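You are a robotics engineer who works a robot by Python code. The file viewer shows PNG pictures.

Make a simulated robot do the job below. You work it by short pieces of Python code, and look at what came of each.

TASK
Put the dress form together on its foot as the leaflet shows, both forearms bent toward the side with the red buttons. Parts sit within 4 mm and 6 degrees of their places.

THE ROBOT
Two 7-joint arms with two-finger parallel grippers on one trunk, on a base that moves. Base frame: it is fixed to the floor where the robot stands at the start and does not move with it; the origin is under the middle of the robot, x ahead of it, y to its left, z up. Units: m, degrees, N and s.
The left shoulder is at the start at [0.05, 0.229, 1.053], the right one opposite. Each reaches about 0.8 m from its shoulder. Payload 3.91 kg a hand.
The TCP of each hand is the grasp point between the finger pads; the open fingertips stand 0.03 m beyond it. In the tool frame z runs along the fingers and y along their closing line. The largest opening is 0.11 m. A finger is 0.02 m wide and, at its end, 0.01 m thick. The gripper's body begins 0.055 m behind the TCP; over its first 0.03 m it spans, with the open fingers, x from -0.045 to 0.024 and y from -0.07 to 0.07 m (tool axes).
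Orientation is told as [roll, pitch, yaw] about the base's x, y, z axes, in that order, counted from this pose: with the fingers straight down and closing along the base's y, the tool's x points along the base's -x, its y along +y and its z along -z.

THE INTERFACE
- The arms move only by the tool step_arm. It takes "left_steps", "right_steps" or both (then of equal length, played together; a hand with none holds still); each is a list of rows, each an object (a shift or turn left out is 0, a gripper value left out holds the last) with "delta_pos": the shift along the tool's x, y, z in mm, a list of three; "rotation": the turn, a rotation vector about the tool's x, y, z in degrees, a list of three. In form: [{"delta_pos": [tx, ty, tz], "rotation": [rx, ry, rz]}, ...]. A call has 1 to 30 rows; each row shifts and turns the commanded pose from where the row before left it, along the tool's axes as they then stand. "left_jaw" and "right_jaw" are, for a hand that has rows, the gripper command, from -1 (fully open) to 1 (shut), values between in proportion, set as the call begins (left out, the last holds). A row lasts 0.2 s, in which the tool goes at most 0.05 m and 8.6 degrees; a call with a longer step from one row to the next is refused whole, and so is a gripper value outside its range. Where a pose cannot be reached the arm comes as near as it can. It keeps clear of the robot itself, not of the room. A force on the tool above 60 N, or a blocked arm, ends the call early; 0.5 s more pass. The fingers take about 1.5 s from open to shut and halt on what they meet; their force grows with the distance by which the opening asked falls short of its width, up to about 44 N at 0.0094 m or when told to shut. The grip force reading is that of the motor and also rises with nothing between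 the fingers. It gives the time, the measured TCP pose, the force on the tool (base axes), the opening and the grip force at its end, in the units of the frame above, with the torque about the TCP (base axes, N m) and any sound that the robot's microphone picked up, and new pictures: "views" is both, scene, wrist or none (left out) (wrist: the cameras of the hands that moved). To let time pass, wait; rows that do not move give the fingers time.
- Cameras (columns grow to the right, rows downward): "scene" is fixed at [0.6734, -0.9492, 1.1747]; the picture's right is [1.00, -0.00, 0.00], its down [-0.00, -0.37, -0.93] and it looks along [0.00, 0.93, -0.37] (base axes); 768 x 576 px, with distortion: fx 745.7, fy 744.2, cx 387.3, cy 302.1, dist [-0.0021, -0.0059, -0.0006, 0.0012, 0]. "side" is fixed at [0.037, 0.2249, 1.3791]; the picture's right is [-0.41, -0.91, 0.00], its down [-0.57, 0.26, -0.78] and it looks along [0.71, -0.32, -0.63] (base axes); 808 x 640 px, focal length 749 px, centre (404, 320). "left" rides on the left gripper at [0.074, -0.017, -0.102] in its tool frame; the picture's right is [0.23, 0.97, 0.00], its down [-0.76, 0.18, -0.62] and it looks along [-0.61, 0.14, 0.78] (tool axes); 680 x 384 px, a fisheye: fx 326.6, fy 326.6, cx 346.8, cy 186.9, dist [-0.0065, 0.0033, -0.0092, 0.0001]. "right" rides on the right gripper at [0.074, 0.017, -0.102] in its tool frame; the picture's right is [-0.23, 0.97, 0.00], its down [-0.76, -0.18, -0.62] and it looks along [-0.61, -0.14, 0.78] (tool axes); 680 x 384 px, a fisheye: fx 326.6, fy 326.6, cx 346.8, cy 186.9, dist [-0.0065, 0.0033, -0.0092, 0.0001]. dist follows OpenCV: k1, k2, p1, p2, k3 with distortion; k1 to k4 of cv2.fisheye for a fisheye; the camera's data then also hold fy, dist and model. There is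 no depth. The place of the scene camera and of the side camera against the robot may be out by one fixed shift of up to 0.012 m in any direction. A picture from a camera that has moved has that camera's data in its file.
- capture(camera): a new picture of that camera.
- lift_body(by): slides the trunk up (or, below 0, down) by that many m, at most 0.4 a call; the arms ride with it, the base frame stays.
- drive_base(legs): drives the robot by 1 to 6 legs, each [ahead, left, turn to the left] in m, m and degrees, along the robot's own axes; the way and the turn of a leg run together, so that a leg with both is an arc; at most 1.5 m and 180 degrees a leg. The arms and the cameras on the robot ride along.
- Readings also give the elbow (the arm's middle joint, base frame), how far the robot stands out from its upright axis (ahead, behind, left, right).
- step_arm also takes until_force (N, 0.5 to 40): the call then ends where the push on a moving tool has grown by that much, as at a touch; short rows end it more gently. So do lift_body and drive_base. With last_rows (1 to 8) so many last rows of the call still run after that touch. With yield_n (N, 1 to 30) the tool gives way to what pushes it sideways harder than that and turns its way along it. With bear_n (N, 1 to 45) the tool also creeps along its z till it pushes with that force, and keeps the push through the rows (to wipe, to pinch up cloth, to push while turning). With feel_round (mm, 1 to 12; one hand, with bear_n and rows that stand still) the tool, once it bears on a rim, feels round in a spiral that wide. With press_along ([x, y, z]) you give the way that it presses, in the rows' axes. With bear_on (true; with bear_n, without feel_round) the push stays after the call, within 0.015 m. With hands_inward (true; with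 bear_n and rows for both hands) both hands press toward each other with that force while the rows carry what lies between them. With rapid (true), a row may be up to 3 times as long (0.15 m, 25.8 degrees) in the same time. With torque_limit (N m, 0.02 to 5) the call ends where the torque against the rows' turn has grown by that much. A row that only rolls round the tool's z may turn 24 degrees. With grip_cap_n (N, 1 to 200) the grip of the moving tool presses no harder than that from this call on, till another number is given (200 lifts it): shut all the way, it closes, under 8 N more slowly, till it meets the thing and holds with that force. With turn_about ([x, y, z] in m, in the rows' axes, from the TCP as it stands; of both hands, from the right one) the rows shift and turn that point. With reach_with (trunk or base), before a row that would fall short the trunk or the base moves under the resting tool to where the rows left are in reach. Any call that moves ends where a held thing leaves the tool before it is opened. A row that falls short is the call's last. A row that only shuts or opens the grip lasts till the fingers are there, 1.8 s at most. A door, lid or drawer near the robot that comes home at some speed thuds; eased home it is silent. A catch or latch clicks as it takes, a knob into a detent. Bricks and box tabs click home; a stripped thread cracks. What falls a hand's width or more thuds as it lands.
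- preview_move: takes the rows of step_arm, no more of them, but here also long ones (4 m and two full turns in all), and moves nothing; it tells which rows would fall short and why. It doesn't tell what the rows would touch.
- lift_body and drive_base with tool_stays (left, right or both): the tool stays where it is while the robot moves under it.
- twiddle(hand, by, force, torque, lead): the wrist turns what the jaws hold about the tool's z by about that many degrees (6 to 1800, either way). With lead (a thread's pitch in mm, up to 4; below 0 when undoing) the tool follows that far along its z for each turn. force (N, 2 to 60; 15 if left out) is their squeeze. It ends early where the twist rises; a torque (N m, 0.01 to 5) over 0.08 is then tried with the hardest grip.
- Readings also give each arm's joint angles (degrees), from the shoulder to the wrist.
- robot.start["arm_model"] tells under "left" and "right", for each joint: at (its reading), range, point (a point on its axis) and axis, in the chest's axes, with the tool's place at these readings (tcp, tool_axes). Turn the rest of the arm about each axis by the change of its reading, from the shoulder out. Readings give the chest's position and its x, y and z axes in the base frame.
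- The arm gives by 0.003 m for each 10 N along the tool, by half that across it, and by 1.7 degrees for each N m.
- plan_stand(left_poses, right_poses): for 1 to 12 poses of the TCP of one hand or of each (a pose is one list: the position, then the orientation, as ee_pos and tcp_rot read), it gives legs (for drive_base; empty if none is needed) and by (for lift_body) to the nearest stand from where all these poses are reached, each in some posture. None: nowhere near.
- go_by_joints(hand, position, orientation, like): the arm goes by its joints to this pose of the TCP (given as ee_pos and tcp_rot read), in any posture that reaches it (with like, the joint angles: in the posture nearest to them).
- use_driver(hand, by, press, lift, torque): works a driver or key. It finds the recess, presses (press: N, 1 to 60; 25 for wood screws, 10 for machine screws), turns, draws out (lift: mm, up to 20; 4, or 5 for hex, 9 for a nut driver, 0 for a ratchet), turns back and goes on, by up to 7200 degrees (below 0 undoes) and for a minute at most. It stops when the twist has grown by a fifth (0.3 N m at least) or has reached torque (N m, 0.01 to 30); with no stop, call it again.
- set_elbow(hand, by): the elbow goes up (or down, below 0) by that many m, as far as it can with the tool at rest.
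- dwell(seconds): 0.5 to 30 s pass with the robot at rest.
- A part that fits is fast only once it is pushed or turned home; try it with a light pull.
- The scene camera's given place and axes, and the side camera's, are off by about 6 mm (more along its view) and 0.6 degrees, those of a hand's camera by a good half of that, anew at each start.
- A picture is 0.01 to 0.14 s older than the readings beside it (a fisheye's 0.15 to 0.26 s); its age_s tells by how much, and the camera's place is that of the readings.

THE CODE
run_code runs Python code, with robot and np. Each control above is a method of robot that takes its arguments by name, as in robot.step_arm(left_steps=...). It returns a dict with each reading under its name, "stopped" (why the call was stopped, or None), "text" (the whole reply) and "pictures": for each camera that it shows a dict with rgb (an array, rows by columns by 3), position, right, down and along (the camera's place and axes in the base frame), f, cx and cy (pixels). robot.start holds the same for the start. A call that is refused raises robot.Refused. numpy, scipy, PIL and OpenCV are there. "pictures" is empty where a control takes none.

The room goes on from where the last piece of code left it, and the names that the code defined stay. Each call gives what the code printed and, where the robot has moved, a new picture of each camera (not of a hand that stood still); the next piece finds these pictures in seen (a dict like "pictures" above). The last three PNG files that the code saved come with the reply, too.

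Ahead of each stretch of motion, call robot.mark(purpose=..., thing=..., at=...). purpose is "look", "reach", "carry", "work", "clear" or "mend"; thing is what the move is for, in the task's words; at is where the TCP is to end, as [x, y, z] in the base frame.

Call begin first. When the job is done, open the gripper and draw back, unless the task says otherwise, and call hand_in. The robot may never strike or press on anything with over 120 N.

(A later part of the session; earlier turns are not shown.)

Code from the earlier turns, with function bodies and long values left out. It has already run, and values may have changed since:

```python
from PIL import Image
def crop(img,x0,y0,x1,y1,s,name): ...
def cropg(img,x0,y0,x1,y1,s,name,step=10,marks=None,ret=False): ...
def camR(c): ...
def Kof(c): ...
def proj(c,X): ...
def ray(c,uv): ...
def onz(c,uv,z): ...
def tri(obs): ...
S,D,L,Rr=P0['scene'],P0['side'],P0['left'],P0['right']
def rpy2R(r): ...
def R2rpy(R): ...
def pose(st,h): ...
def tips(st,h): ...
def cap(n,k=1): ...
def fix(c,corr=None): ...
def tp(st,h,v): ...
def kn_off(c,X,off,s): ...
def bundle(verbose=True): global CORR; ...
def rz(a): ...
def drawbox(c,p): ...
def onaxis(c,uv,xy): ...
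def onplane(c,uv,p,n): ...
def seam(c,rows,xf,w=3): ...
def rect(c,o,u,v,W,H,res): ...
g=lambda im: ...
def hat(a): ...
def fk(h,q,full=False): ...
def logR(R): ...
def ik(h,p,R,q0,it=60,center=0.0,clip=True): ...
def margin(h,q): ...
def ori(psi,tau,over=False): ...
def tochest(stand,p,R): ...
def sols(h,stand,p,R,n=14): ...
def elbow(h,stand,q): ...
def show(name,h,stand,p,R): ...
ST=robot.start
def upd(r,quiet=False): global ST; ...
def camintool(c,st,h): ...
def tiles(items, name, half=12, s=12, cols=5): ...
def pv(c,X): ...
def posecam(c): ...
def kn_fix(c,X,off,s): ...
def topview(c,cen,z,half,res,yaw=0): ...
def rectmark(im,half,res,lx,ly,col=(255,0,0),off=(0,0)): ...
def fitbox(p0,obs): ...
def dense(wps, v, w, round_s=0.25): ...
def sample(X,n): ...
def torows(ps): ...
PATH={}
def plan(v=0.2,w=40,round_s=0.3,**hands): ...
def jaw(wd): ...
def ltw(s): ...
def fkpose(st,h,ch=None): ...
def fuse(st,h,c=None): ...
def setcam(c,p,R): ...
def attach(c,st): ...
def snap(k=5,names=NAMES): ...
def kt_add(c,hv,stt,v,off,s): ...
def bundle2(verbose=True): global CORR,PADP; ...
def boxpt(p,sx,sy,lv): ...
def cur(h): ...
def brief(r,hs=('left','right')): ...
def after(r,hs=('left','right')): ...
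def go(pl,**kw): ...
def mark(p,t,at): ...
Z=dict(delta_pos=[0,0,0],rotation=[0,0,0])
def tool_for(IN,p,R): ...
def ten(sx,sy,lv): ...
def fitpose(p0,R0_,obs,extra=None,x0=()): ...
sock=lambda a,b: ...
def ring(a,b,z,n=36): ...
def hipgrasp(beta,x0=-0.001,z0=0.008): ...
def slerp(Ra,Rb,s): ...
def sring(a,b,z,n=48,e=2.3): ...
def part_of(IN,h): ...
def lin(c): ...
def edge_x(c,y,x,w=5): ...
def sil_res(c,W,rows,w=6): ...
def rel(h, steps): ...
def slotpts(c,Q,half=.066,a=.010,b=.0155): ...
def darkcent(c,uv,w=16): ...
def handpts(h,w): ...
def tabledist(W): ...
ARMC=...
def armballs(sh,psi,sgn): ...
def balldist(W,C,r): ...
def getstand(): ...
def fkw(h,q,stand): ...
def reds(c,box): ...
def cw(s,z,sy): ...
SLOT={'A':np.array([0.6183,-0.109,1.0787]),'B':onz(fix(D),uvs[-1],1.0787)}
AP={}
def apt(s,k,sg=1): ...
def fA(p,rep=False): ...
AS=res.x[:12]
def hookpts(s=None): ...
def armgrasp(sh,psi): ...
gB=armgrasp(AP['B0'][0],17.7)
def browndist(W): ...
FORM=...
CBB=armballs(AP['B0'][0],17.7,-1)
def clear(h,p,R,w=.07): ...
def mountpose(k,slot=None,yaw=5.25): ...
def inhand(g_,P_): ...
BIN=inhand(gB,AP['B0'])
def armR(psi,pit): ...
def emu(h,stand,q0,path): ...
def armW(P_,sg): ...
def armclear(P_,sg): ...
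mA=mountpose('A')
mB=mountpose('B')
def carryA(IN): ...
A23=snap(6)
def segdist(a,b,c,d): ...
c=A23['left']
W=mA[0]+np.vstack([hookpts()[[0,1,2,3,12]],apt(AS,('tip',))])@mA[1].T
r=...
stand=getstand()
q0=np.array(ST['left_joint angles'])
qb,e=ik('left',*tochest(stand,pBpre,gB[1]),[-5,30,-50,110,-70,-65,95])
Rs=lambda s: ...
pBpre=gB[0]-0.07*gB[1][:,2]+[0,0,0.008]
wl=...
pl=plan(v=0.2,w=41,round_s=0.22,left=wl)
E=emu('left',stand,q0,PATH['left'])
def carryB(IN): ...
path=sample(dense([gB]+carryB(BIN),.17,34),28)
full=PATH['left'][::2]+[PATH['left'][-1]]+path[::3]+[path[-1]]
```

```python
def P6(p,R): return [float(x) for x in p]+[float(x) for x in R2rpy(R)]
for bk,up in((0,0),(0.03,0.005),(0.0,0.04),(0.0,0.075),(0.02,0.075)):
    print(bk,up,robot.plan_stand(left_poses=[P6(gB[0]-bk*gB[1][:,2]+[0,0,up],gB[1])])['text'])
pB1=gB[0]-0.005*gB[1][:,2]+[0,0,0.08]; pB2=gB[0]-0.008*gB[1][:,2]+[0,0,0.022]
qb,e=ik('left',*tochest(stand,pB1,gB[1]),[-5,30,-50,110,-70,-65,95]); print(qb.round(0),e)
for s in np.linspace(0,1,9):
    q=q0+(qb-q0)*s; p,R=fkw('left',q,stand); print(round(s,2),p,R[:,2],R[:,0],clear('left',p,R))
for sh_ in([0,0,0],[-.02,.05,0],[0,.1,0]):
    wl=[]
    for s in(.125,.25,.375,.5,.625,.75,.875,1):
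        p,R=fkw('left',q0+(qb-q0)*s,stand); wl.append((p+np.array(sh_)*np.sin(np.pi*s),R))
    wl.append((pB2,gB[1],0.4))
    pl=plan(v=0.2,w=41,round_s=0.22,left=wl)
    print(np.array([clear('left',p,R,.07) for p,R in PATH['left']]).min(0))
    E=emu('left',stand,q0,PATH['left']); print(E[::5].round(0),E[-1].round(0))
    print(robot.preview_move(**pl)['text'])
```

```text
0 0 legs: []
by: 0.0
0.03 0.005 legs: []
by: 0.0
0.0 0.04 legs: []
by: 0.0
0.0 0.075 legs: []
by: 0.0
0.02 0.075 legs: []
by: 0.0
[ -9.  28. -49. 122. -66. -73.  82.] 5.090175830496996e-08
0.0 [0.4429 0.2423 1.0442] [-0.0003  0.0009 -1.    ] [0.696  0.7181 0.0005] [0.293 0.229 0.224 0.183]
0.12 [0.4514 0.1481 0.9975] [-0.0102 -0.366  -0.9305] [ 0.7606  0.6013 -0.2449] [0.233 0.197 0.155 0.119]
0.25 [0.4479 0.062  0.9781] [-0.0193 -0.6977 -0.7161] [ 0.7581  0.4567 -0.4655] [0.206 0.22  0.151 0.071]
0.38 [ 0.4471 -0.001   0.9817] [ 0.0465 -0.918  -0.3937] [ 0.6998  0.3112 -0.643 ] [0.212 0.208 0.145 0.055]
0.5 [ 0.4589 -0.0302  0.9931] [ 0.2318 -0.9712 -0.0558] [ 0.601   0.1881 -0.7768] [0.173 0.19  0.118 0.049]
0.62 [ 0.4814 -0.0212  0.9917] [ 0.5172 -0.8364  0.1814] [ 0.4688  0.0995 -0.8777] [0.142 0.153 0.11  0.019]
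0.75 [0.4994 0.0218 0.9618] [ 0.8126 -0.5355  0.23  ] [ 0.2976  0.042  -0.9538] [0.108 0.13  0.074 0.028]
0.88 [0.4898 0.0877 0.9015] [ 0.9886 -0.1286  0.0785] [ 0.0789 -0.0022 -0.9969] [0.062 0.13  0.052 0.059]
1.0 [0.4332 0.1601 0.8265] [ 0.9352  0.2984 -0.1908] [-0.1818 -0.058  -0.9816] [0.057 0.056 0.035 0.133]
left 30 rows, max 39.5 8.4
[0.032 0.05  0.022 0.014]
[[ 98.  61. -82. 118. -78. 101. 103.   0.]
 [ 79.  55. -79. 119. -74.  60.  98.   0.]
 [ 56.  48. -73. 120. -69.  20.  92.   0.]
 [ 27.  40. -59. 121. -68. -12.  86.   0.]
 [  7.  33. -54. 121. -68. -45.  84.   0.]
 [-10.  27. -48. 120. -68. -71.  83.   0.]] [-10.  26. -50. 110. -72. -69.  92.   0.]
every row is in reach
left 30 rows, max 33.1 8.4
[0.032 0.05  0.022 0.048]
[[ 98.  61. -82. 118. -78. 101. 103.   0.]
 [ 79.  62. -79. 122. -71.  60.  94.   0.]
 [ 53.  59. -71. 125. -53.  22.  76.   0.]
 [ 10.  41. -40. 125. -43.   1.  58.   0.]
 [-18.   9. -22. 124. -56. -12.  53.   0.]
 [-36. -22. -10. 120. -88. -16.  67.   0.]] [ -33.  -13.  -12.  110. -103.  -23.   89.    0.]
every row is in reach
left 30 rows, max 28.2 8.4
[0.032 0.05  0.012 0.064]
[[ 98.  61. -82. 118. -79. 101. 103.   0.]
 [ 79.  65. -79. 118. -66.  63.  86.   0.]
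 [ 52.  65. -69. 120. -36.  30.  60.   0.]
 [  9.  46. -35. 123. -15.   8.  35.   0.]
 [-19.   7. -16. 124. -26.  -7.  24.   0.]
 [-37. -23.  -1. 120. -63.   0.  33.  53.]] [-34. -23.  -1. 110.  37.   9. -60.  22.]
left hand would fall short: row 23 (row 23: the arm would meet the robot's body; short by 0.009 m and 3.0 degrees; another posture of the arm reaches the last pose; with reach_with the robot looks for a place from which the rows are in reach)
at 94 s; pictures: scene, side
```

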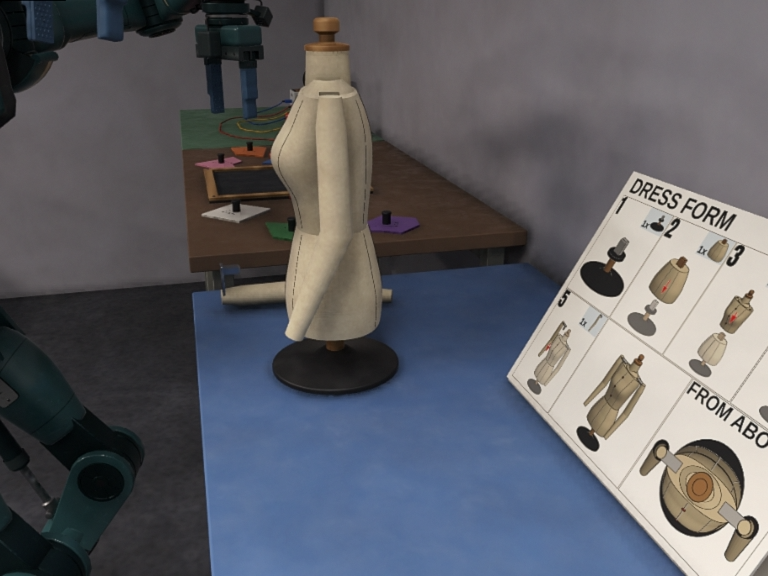

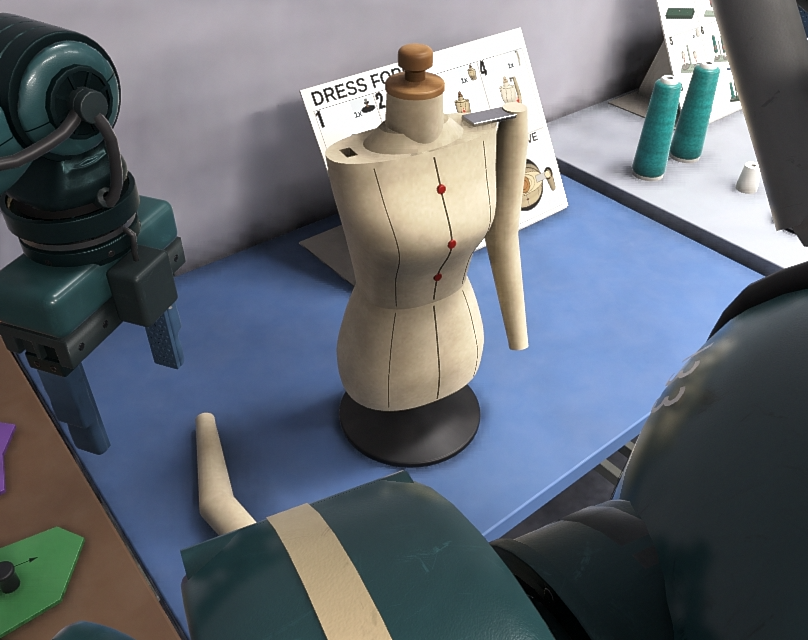

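```python
from scipy.optimize import minimize
HPL=handpts('left',.075)
def clr(p,R):
    W=p+HPL@R.T; return np.array([tabledist(W).min(),browndist(W).min(),balldist(W,CBB,ARMC[:,3]),balldist(W,FORM[:,:3],FORM[:,3])])
SS=np.linspace(0,1,13)
def jpath(qa,qb,b): return [qa+(qb-qa)*s+b[:7]*np.sin(np.pi*s)+(b[7:]*np.sin(2*np.pi*s) if len(b)>7 else 0) for s in SS]
def plen(ps): return sum(np.linalg.norm(b[0]-a[0]) for a,b in zip(ps[:-1],ps[1:])),sum(np.linalg.norm(logR(a[1].T@b[1])) for a,b in zip(ps[:-1],ps[1:]))
def cost1(b):
    qs=jpath(q0,qb,b); ps=[fkw('left',q,stand) for q in qs]; C=np.array([clr(*x) for x in ps[1:-1]]); l,a=plen(ps)
    return l+0.15*a+400*(np.clip(np.array([.05,.05,.04,.06])-C,0,None)**2).sum()+1.5e-4*(b**2).sum()+0.01*sum(max(0,q[3]-130)**2 for q in qs)
b1=minimize(cost1,np.zeros(7),method='Powell',options=dict(maxfev=900,xtol=.3,ftol=1e-3)).x; print(b1.round(0))
wl=[fkw('left',q,stand) for q in jpath(q0,qb,b1)[1:]]+[(pB2,gB[1],0.4)]
pl=plan(v=0.2,w=41,round_s=0.22,left=wl)
print(np.array([clr(p,R) for p,R in PATH['left']]).min(0))
E=emu('left',stand,q0,PATH['left']); print(E[::5].round(0),E[-1].round(0)); print(robot.preview_move(**pl)['text'])
def mkcarry(qg,IN):
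    w0=tool_for(IN,AP['B0'][0]+[0.01,0.003,.07],armR(16,3)); w1=tool_for(IN,mB[0]+[0,.045,.065],armR(-82,88))
    qa_,_=ik('left',*tochest(stand,*w0),qg); qb_,e=ik('left',*tochest(stand,*w1),[121,8,-113,60,-60,97,140])
    def cost2(b):
        qs=jpath(qa_,qb_,b); ps=[fkw('left',q,stand) for q in qs]; l,a=plen(ps); pen=0
        for p,R in ps[1:-1]:
            W=armW((p+R@IN[0],R@IN[1]),-1); c=clr(p,R)
            v=np.array([(tabledist(W)-ARMC[:,3]).min(),(browndist(W)-ARMC[:,3]).min()-.03,(np.linalg.norm(W[:,None]-FORM[None,:,:3],axis=2)-FORM[:,3]-ARMC[:,3:4]).min(),c[0]+.015,c[1],c[3],0.85-W[:,0].max()])
            pen+=(np.clip(.05-v,0,None)**2).sum()
        return l+0.15*a+600*pen+1e-4*(b**2).sum()+0.01*sum(max(0,q[3]-130)**2+max(0,8-margin('left',q))**2 for q in qs)
    b2=minimize(cost2,np.zeros(14),method='Powell',options=dict(maxfev=2500,xtol=.3,ftol=1e-3)).x; print(qa_.round(0),qb_.round(0),b2.round(0))
    return [w0+(0.6,)]+[fkw('left',q,stand) for q in jpath(qa_,qb_,b2)[1:]]+[tool_for(IN,mB[0]+[0,0,.065],mB[1])+(0.5,),tool_for(IN,mB[0]+[0,0,.037],mB[1])+(0.25,)]
wc=mkcarry(E[-1,:7],BIN)
X=dense([gB]+wc,.17,36); print(len(X)); path=sample(X,29)
print(np.array([armclear((p+R@BIN[0],R@BIN[1]),-1)+tuple(clear('left',p,R,.04)[[0,1,3]])+tuple(p) for p,R in path]).T.round(3))
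print(emu('left',stand,E[-1,:7],[PATH['left'][-1]]+path)[2::3].round(0))
full=PATH['left'][::2]+[PATH['left'][-1]]+path[::3]+[path[-1]]
print(len(full),robot.preview_move(left_steps=torows(full))['text'])
```

```text
[-9. 11.  1.  6.  2.  1.  6.]
left 30 rows, max 37.0 8.1
[0.032  0.0497 0.0244 0.0584]
[[ 98.  61. -82. 118. -78. 101. 103.   0.]
 [ 76.  62. -82. 123. -72.  60. 101.   0.]
 [ 53.  59. -79. 125. -62.  19.  93.   0.]
 [ 14.  47. -53. 126. -60.  -9.  83.   0.]
 [ -5.  32. -44. 124. -68. -39.  83.   0.]
 [-16.  21. -41. 119. -71. -63.  81.   0.]] [-16.  21. -42. 110. -76. -62.  90.   0.]
every row is in reach
[-15.  20. -38. 120. -66. -62.  77.] [ 123.   13. -115.   62.  -61.   97.  141.] [-15.  -1.  -1.   3.   4.  70. -20.  -2.   0.   1.  -0.  -2.  -1.   1.]
1134
[[ 0.001  0.014  0.05   0.076  0.091  0.102  0.113  0.124  0.138  0.157  0.179  0.197  0.217  0.223  0.226  0.213  0.191  0.163  0.145  0.136  0.121  0.106
   0.095  0.077  0.099  0.134  0.148  0.142  0.126  0.12 ]
 [ 0.148  0.143  0.135  0.077 -0.015 -0.047 -0.009  0.063  0.131  0.181  0.219  0.25   0.278  0.293  0.304  0.297  0.276  0.243  0.202  0.163  0.129  0.093
   0.056  0.029  0.018  0.034  0.031  0.012  0.008  0.002]
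 [ 0.009  0.023  0.036  0.045  0.048  0.049  0.06   0.072  0.083  0.095  0.103  0.097  0.094  0.095  0.103  0.087  0.066  0.071  0.108  0.127  0.135  0.165
   0.203  0.247  0.3    0.358  0.377  0.371  0.355  0.349]
 [ 0.049  0.049  0.049  0.075  0.108  0.145  0.152  0.15   0.154  0.165  0.185  0.19   0.194  0.195  0.209  0.23   0.226  0.211  0.208  0.218  0.219  0.236
   0.258  0.286  0.32   0.358  0.383  0.39   0.378  0.373]
 [ 0.159  0.154  0.143  0.112  0.076  0.063  0.06   0.083  0.111  0.132  0.152  0.167  0.156  0.135  0.121  0.099  0.08   0.052  0.024 -0.022 -0.035 -0.029
  -0.025 -0.009  0.02   0.062  0.051  0.032  0.024  0.023]
 [ 0.438  0.44   0.446  0.452  0.459  0.464  0.447  0.427  0.4    0.365  0.329  0.294  0.261  0.239  0.223  0.226  0.242  0.273  0.317  0.363  0.41   0.454
   0.495  0.533  0.565  0.594  0.603  0.603  0.603  0.603]
 [ 0.162  0.162  0.164  0.133  0.08   0.028 -0.019 -0.064 -0.099 -0.124 -0.145 -0.147 -0.147 -0.131 -0.11  -0.081 -0.051 -0.02   0.006  0.025  0.041  0.054
   0.066  0.077  0.089  0.102  0.084  0.062  0.062  0.062]
 [ 0.746  0.76   0.799  0.821  0.832  0.844  0.855  0.866  0.875  0.88   0.885  0.883  0.88   0.872  0.864  0.854  0.848  0.848  0.858  0.876  0.9    0.931
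   0.967  1.009  1.058  1.111  1.13   1.124  1.108  1.102]]
[[-15.  21. -39. 116. -68. -62.  82.   0.]
 [ -3.  24. -50. 116. -66. -37.  83.   0.]
 [ -5.  15. -45. 111. -82.  12.  92.   0.]
 [  6.  15. -53. 105. -71.  46.  85.   0.]
 [ 23.  14. -65.  98. -66.  78.  88.   0.]
 [ 44.  13. -74.  89. -66. 106. 100.   0.]
 [ 72.  14. -85.  79. -67. 115. 116.   0.]
 [ 93.  15. -87.  69. -75. 114. 134.   0.]
 [108.  12. -86.  59. -85. 112. 145.   0.]
 [106.   9. -88.  60. -86. 110. 146.   0.]]
28 left hand would fall short: row 22, 23, 24, 25, 26, 27 (row 22: joint 3, 7 at its end (1 is at the shoulder); short by 0.068 m and 36.0 degrees; another posture of the arm reaches the last pose; with reach_with the robot looks for a place from which the rows are in reach)
at 94 s; pictures: scene, side
```

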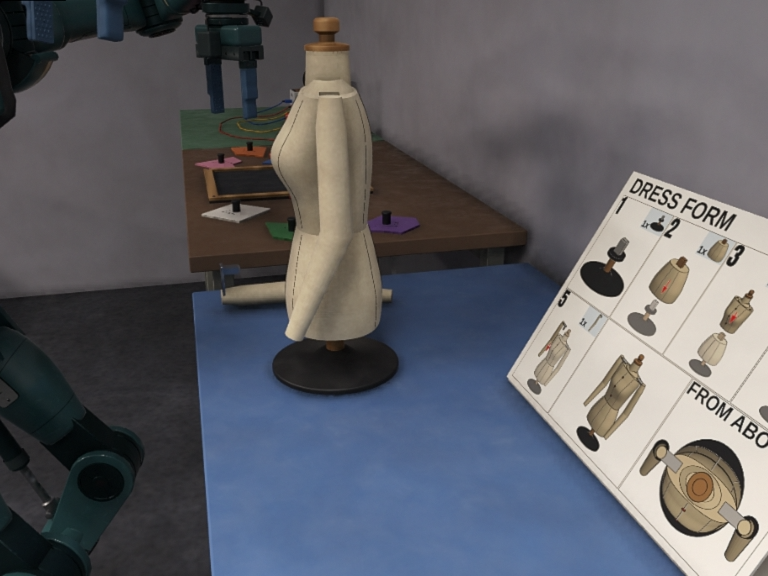

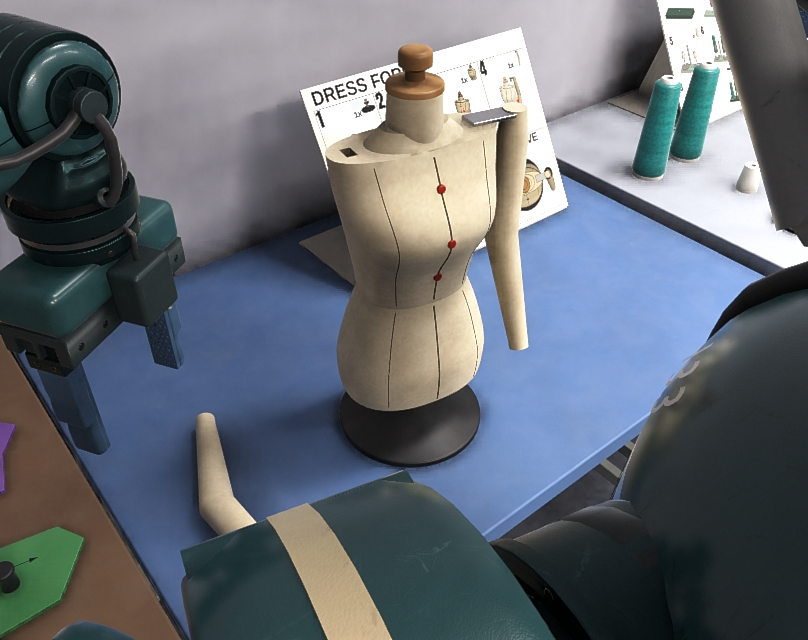

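```python
def carryB(IN):
    return [tool_for(IN,AP['B0'][0]+[0.02,0.006,.07],armR(16,6))+(0.6,),tool_for(IN,[.53,.23,.90],armR(6,26)),tool_for(IN,[.60,.235,1.03],armR(-27,58)),tool_for(IN,mB[0]+[0,.045,.065],armR(-80,86)),tool_for(IN,mB[0]+[0,0,.065],mB[1])+(0.5,),tool_for(IN,mB[0]+[0,0,.037],mB[1])+(0.25,)]
path=sample(dense([gB]+carryB(BIN),.17,36),28)
print(emu('left',stand,E[-1,:7],[PATH['left'][-1]]+path)[1::3].round(0))
full=PATH['left'][::2]+path[:-3:2]+[path[-1]]
print(len(full),robot.preview_move(left_steps=torows(full))['text'])
```

```text
[[ -14.   20.  -41.  105.  -77.  -60.   94.    0.]
 [ -13.   21.  -38.  119.  -61.  -62.   76.    0.]
 [   3.   29.  -26.  127.  -14.  -73.   48.    0.]
 [  26.   34.  -21.  120.   24.  -89.   28.    0.]
 [  49.   32.  -23.  102.   46. -106.   10.    0.]
 [  68.   28.  -36.   87.   58. -115.   -3.    1.]
 [  88.   24.  -59.   75.   76. -115.  -16.    1.]
 [ 103.   14.  -78.   61.   89. -115.  -33.    1.]
 [ 104.    8.  -81.   58.   88. -114.  -35.    0.]
 [ 102.    9.  -81.   60.   88. -113.  -34.    0.]]
30 every row is in reach
at 94 s; pictures: scene, side
```

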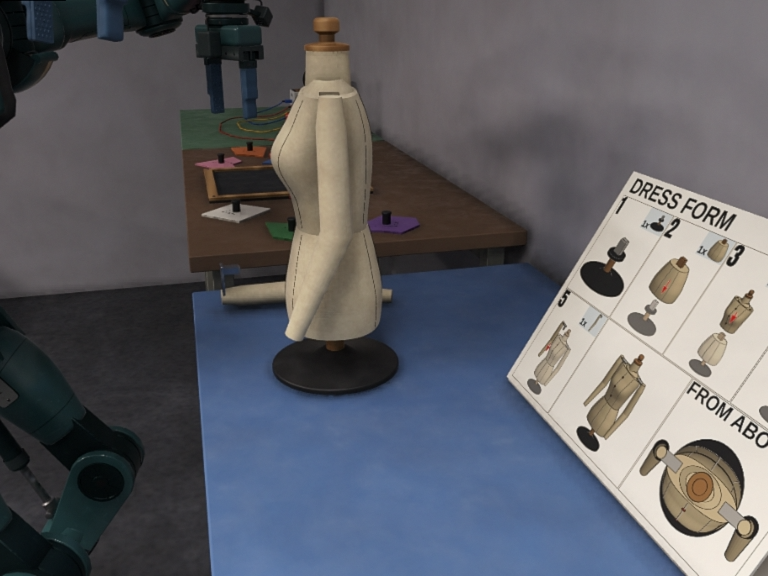

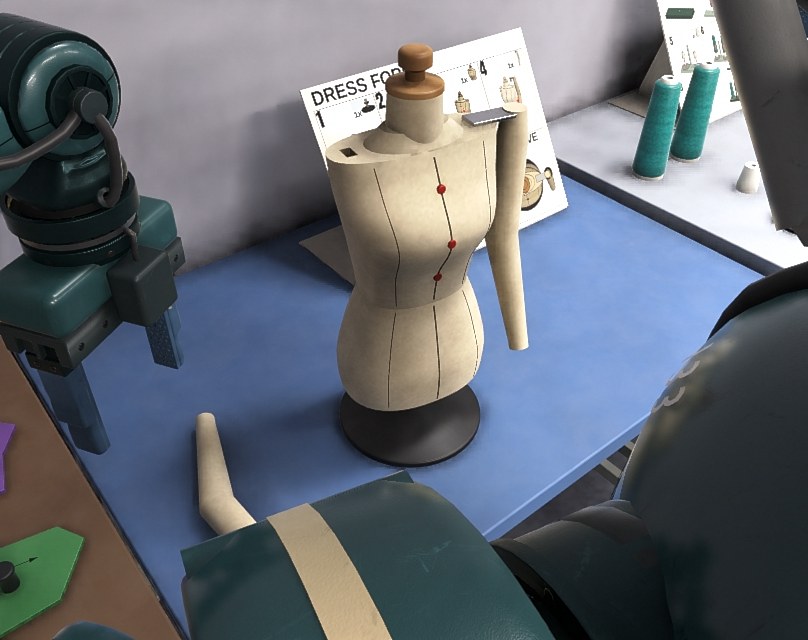

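```python
mark('reach','second arm of the dress form',gB[0])
r=go(pl,left_jaw=jaw(0.08))
A24=snap(5); st24=ST; c=A24['left']
W=AP['B0'][0]+np.vstack([hookpts(),ring(.0125,.0125,0,16)[:,[2,0,1]]])@AP['B0'][1].T
cropg(c['rgb'],250,50,450,260,5,'a.png',marks=proj(fix(c),W)); print(pB2)
```

```text
t 99.9 stopped None chest [0.0596, -0.0158, 1.1395]
  left [0.4295 0.16   0.7701] [  1.1 -79.   16.8] F [0.2, -1.0, 0.1] T [0.02, 0.0, 0.01] w 0.0795 0.1 q [-13.8, 23.1, -44.8, 110.8, -74.4, -65.2, 90.6]
[0.4304 0.1592 0.769 ]
at 100 s; pictures: scene, left, side, a.png
```

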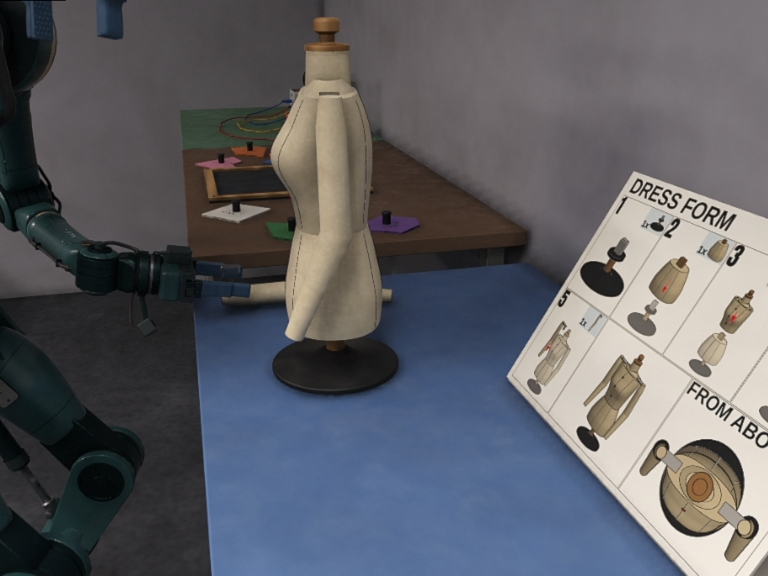

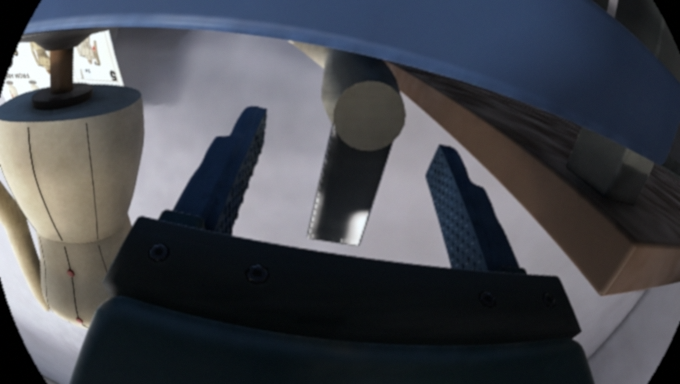

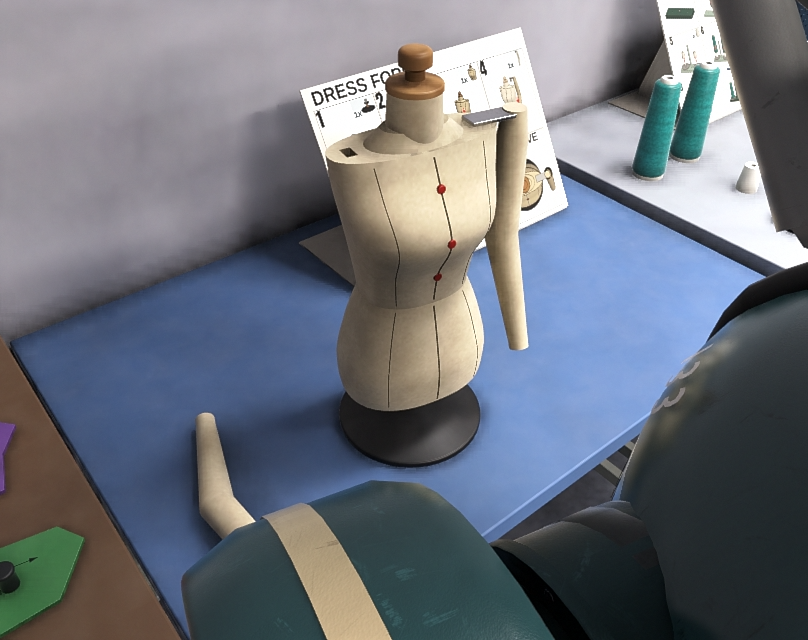

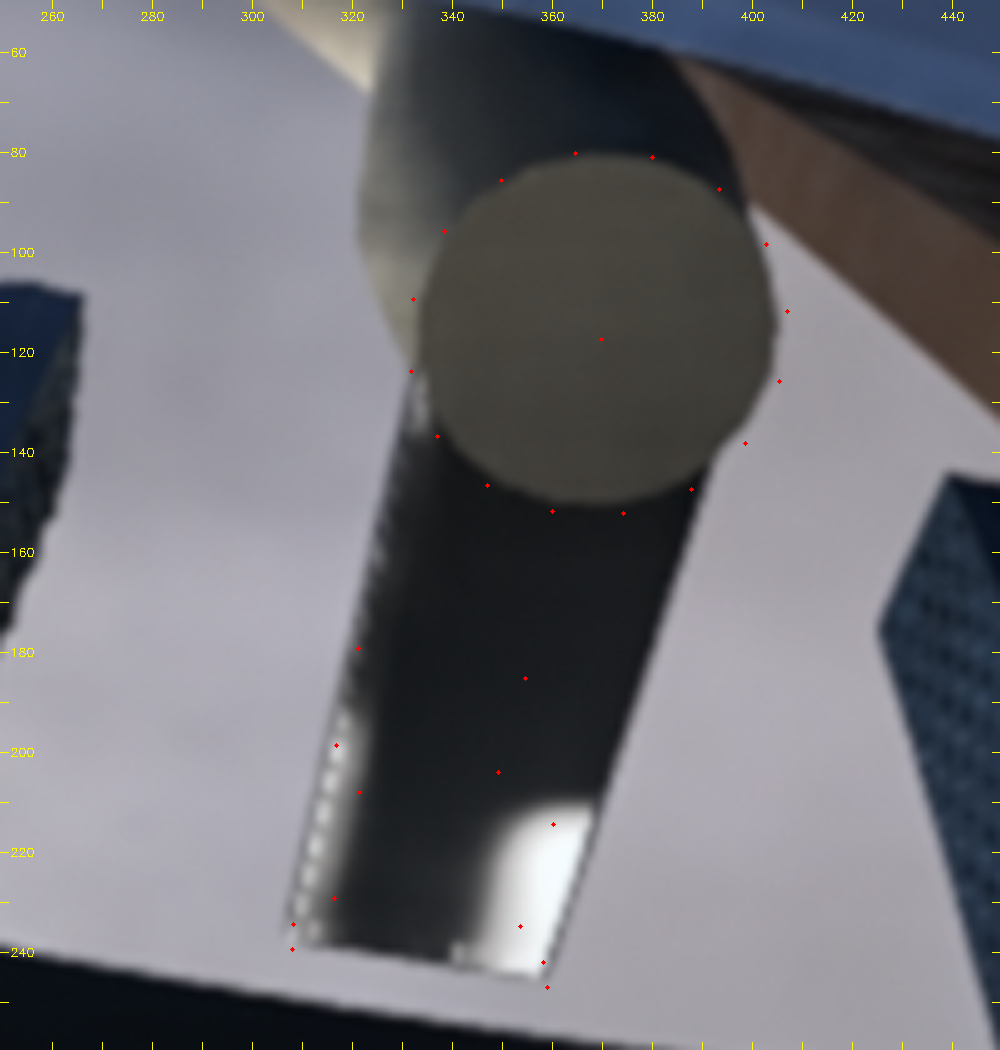

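```python
r=go(plan(v=0.05,round_s=0.2,left=[gB]),left_jaw=jaw(0.056))
A25=snap(4); st25=ST
if r['stopped'] is None and np.linalg.norm(r['left_contact_force'])<4:
    r=go(dict(left_steps=[Z]),left_jaw=1)
A26=snap(4); st26=ST
W=AP['B0'][0]+np.vstack([hookpts(),ring(.012,.012,0,16)[:,[2,0,1]]])@AP['B0'][1].T
Image.fromarray(np.hstack([cropg(g(A['left']['rgb']),280,110,420,270,5,'',ret=True,marks=proj(fix(A['left']),W)) for A in(A25,A26)])).save('a.png')
tipB=AP['B0'][0]+AP['B0'][1]@apt(AS,('tip',),-1)
tiles([(A[n],n,pv(A[n],tipB)) for n in('side','scene') for A in(A25,A26)],'b.png',half=14)
```

```text
left 5 rows, max 9.2 0.1
t 101.1 stopped None chest [0.0597, -0.0158, 1.1395]
  left [0.4393 0.1606 0.747 ] [ -0.7 -79.   18.2] F [0.5, 0.7, -0.4] T [-0.01, 0.02, -0.02] w 0.0555 0.0 q [-12.1, 22.1, -44.8, 105.0, -75.7, -63.3, 94.9]
t 102.4 stopped None chest [0.0596, -0.0158, 1.1395]
  left [0.4393 0.1607 0.7469] [ -0.8 -79.   18.3] F [0.6, 1.1, 0.9] T [0.02, -0.02, -0.02] w 0.0401 43.9 q [-12.1, 22.1, -44.8, 105.0, -75.6, -63.3, 94.9]
  > left_mean force: [0.17, -0.17, 0.31]
  > right_mean force: [0.04, -0.05, -0.18]
at 102 s; pictures: scene, left, side, a.png, b.png
```

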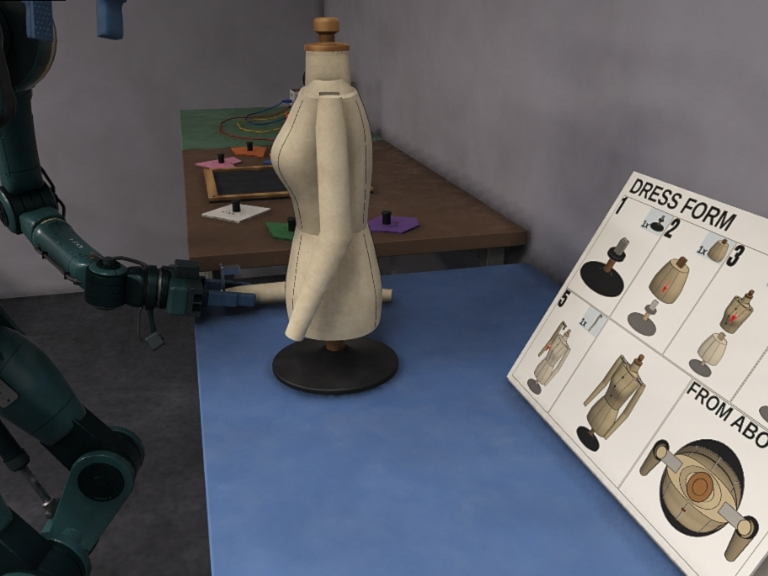

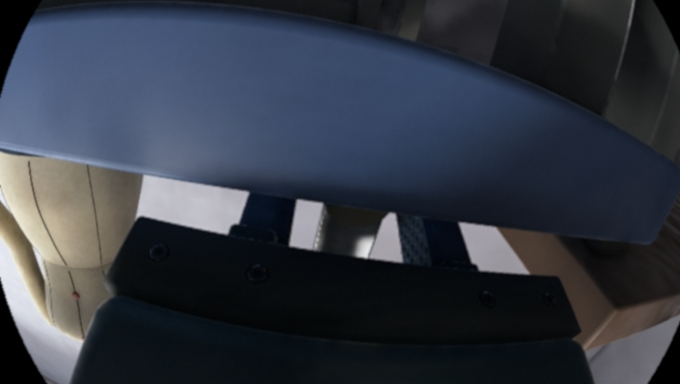

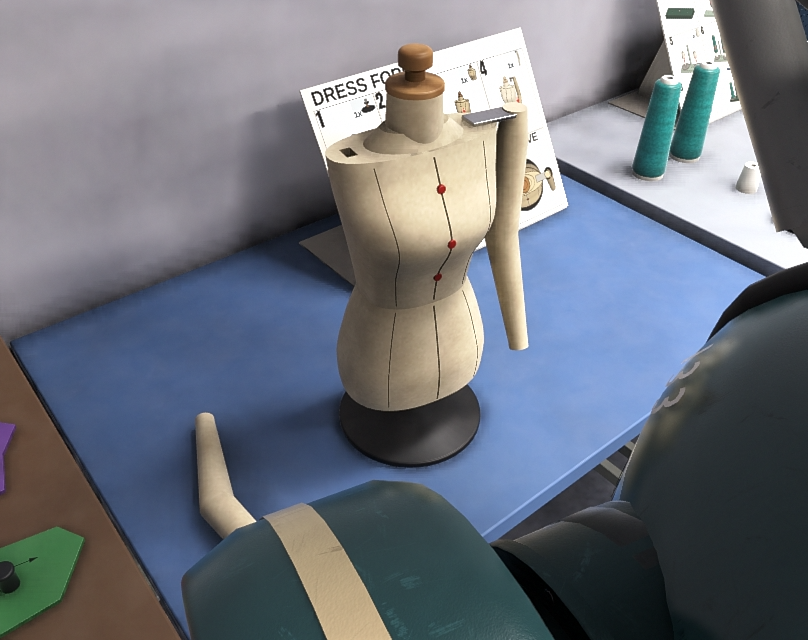

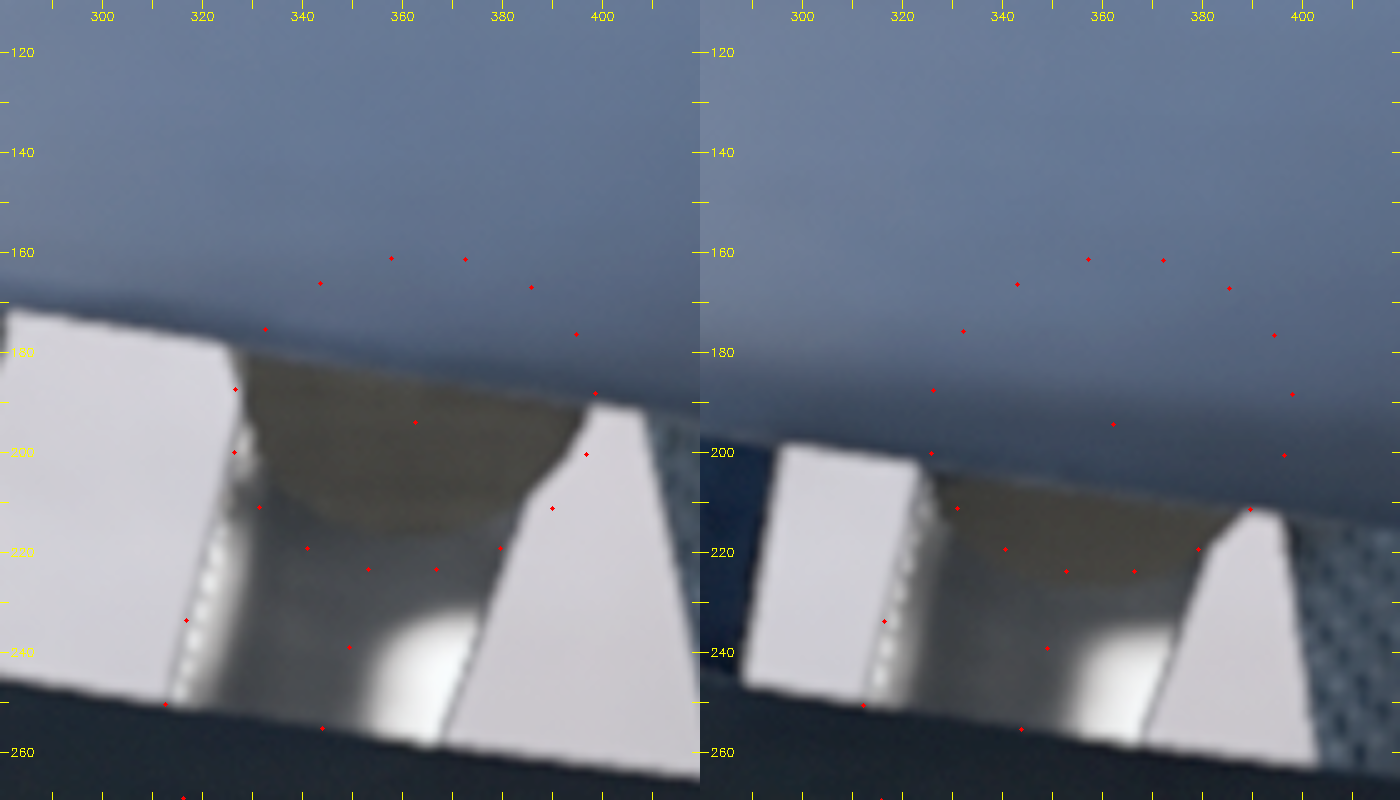

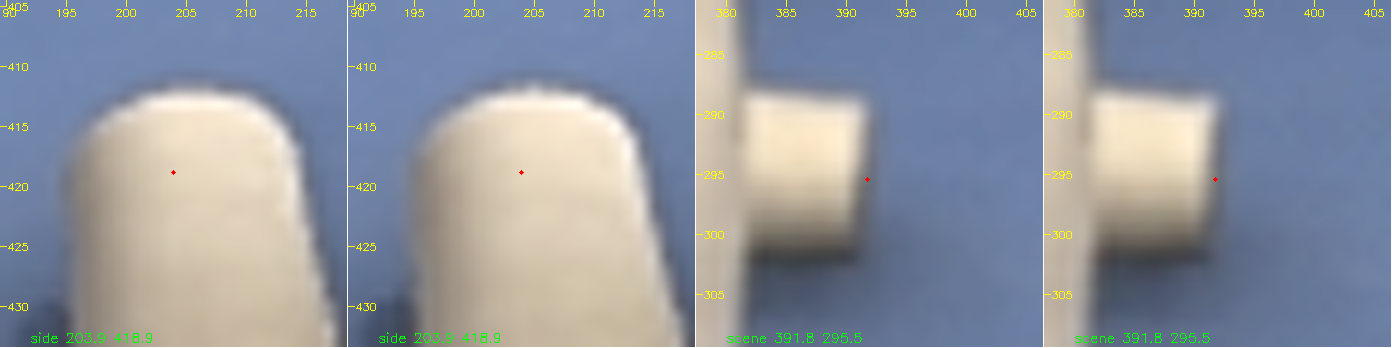

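```python
BIN=inhand(cur('left'),(AP['B0'][0]+[0,0,0.0005],AP['B0'][1]))
wc=carryB(BIN); wc[0]=tool_for(BIN,AP['B0'][0]+[0.008,0.003,.07],armR(16,6))+(0.6,)
pl=plan(v=0.17,w=35,round_s=0.25,left=wc)
print(np.array([armclear((p+R@BIN[0],R@BIN[1]),-1)+tuple(clear('left',p,R,.04)[[0,1,3]]) for p,R in PATH['left']]).T)
pr=robot.preview_move(**pl)['text']; print(pr)
if 'every row' in pr:
    mark('carry','second arm of the dress form',tool_for(BIN,*mB)[0])
    r=go(pl)
    p,R=part_of(BIN,'left'); print(p-mB[0],np.degrees(logR(R@mB[1].T)),'peg tip',p+R@[.031,0,.0448]-SLOT['B'])
```

```text
left 30 rows, max 35.3 7.3
[[0.001 0.003 0.015 0.031 0.044 0.05  0.05  0.049 0.05  0.05  0.049 0.05  0.053 0.057 0.063 0.071 0.077 0.083 0.091 0.099 0.109 0.12  0.133 0.145 0.148 0.148
  0.144 0.136 0.127 0.121 0.12 ]
 [0.147 0.147 0.143 0.139 0.136 0.14  0.15  0.158 0.17  0.176 0.168 0.156 0.142 0.126 0.108 0.089 0.069 0.05  0.036 0.028 0.026 0.031 0.04  0.045 0.035 0.02
  0.012 0.011 0.009 0.003 0.002]
 [0.01  0.012 0.026 0.034 0.042 0.054 0.077 0.102 0.134 0.156 0.173 0.191 0.209 0.227 0.246 0.264 0.278 0.291 0.304 0.318 0.332 0.347 0.361 0.373 0.376 0.376
  0.372 0.363 0.355 0.349 0.348]
 [0.05  0.05  0.05  0.05  0.05  0.053 0.064 0.083 0.092 0.106 0.124 0.142 0.16  0.179 0.197 0.215 0.234 0.254 0.273 0.293 0.313 0.333 0.353 0.369 0.38  0.389
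  0.391 0.385 0.378 0.373 0.373]
 [0.157 0.156 0.152 0.146 0.142 0.139 0.138 0.139 0.137 0.134 0.13  0.128 0.127 0.125 0.123 0.119 0.11  0.101 0.095 0.093 0.088 0.079 0.072 0.065 0.054 0.041
  0.032 0.027 0.024 0.022 0.022]]
every row is in reach
t 108.7 stopped None chest [0.0596, -0.0158, 1.1392]
  left [0.6013 0.062  1.099 ] [  1.5  10.1 -83. ] F [0.4, -1.0, -1.5] T [-0.01, 0.03, 0.02] w 0.0401 43.8 q [108.0, 9.4, -92.6, 60.8, 98.6, -106.7, -33.1]
[-0.0009  0.0011  0.0352] [-0.1956 -0.0077  0.1873] peg tip [-0.0007  0.001   0.0086]
at 109 s; pictures: scene, left, side
```

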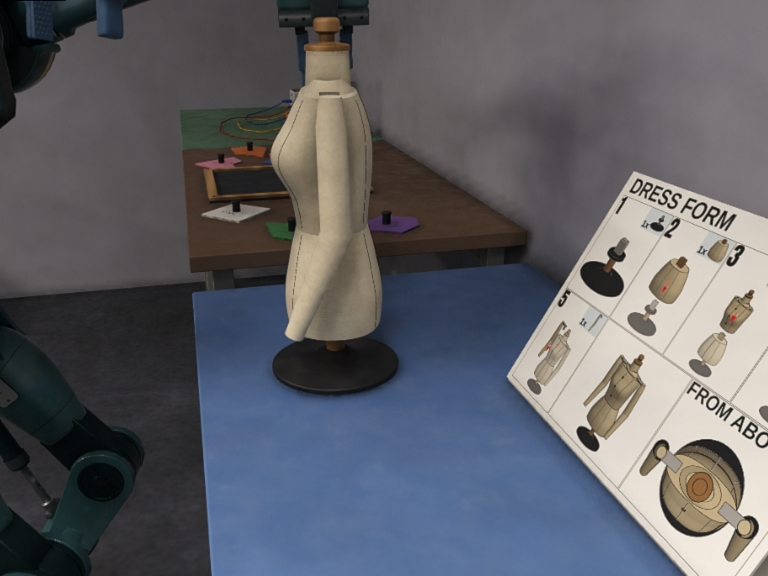

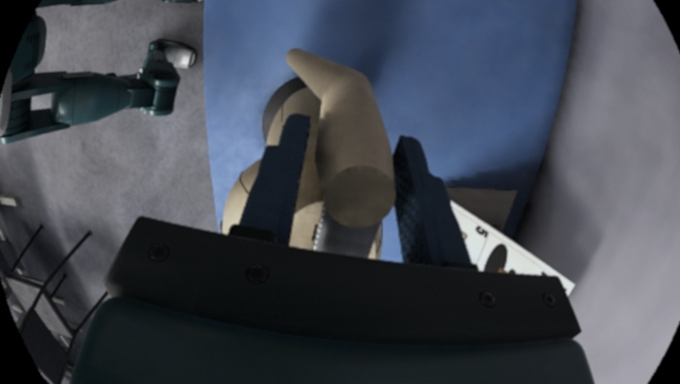

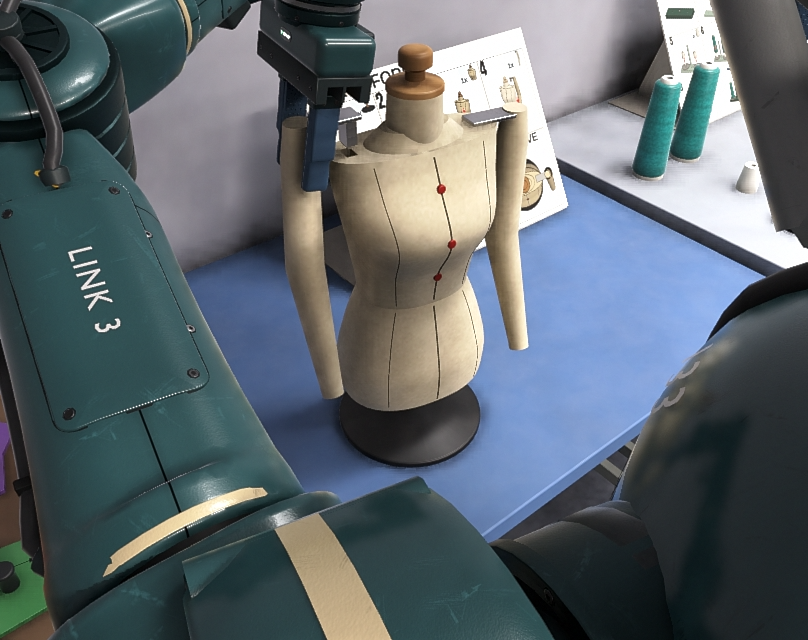

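```python
A27=snap(8); st27=ST
p,R=part_of(BIN,'left'); W=p+np.vstack([hookpts(),apt(AS,('tip',),-1)])@R.T
sl=SLOT['B']+np.array([[i*.008,j*.0053,0] for i in(-1,1) for j in(-1,1)])@rz(5.25).T
a=cropg(A27['side']['rgb'],325,95,375,165,14,'',ret=True,step=5,marks=proj(fix(D),np.vstack([W,sl])))
b_=cropg(A26['side']['rgb'],325,95,375,165,14,'',ret=True,step=5,marks=proj(fix(D),sl))
Image.fromarray(np.hstack([a,b_])).save('a.png')
print(proj(fix(D),W).round(1),darkcent(A26['side'],pv(D,SLOT['B']),14).mean(0))
pt,Rt=cur('left'); T=np.array([pt+Rt@[x,s*(ST['left_width']/2+t),z] for s in(-1,1) for t in(0,.01) for x in(-.01,.01) for z in(.029,.005)])
a=cropg(g(A27['scene']['rgb']),270,0,380,100,8,'',ret=True,step=5,marks=proj(fix(S),T))
b_=cropg(g(A27['left']['rgb']),300,160,410,260,8,'',ret=True,step=5,marks=proj(fix(A27['left']),np.vstack([W,sl,p+ring(.012,.012,0,16)[:,[2,0,1]]@R.T])))
Image.fromarray(np.hstack([a,b_])).save('b.png')
tiles([(A27[n],n,pv(A27[n],W[-1])) for n in('side','left')]+[(A27['side'],'sh',pv(D,p))],'c.png',half=18)
print(pv(S,pt+Rt@[-.024,0,-.065]))
```

```text
[[360.  112.8]
 [360.1 116.6]
 [348.8 103.8]
 [348.9 107.5]
 [356.1 142.3]
 [345.3 144.9]
 [348.1 135.4]
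 [337.5 137.9]
 [355.1 116.1]
 [344.  118.7]
 [346.9 109.5]
 [336.  111.9]
 [295.7 120.4]
 [332.2 393.6]] [348.1209 151.9027]
[322.8514  16.7533]
at 109 s; pictures: a.png, b.png, c.png
```

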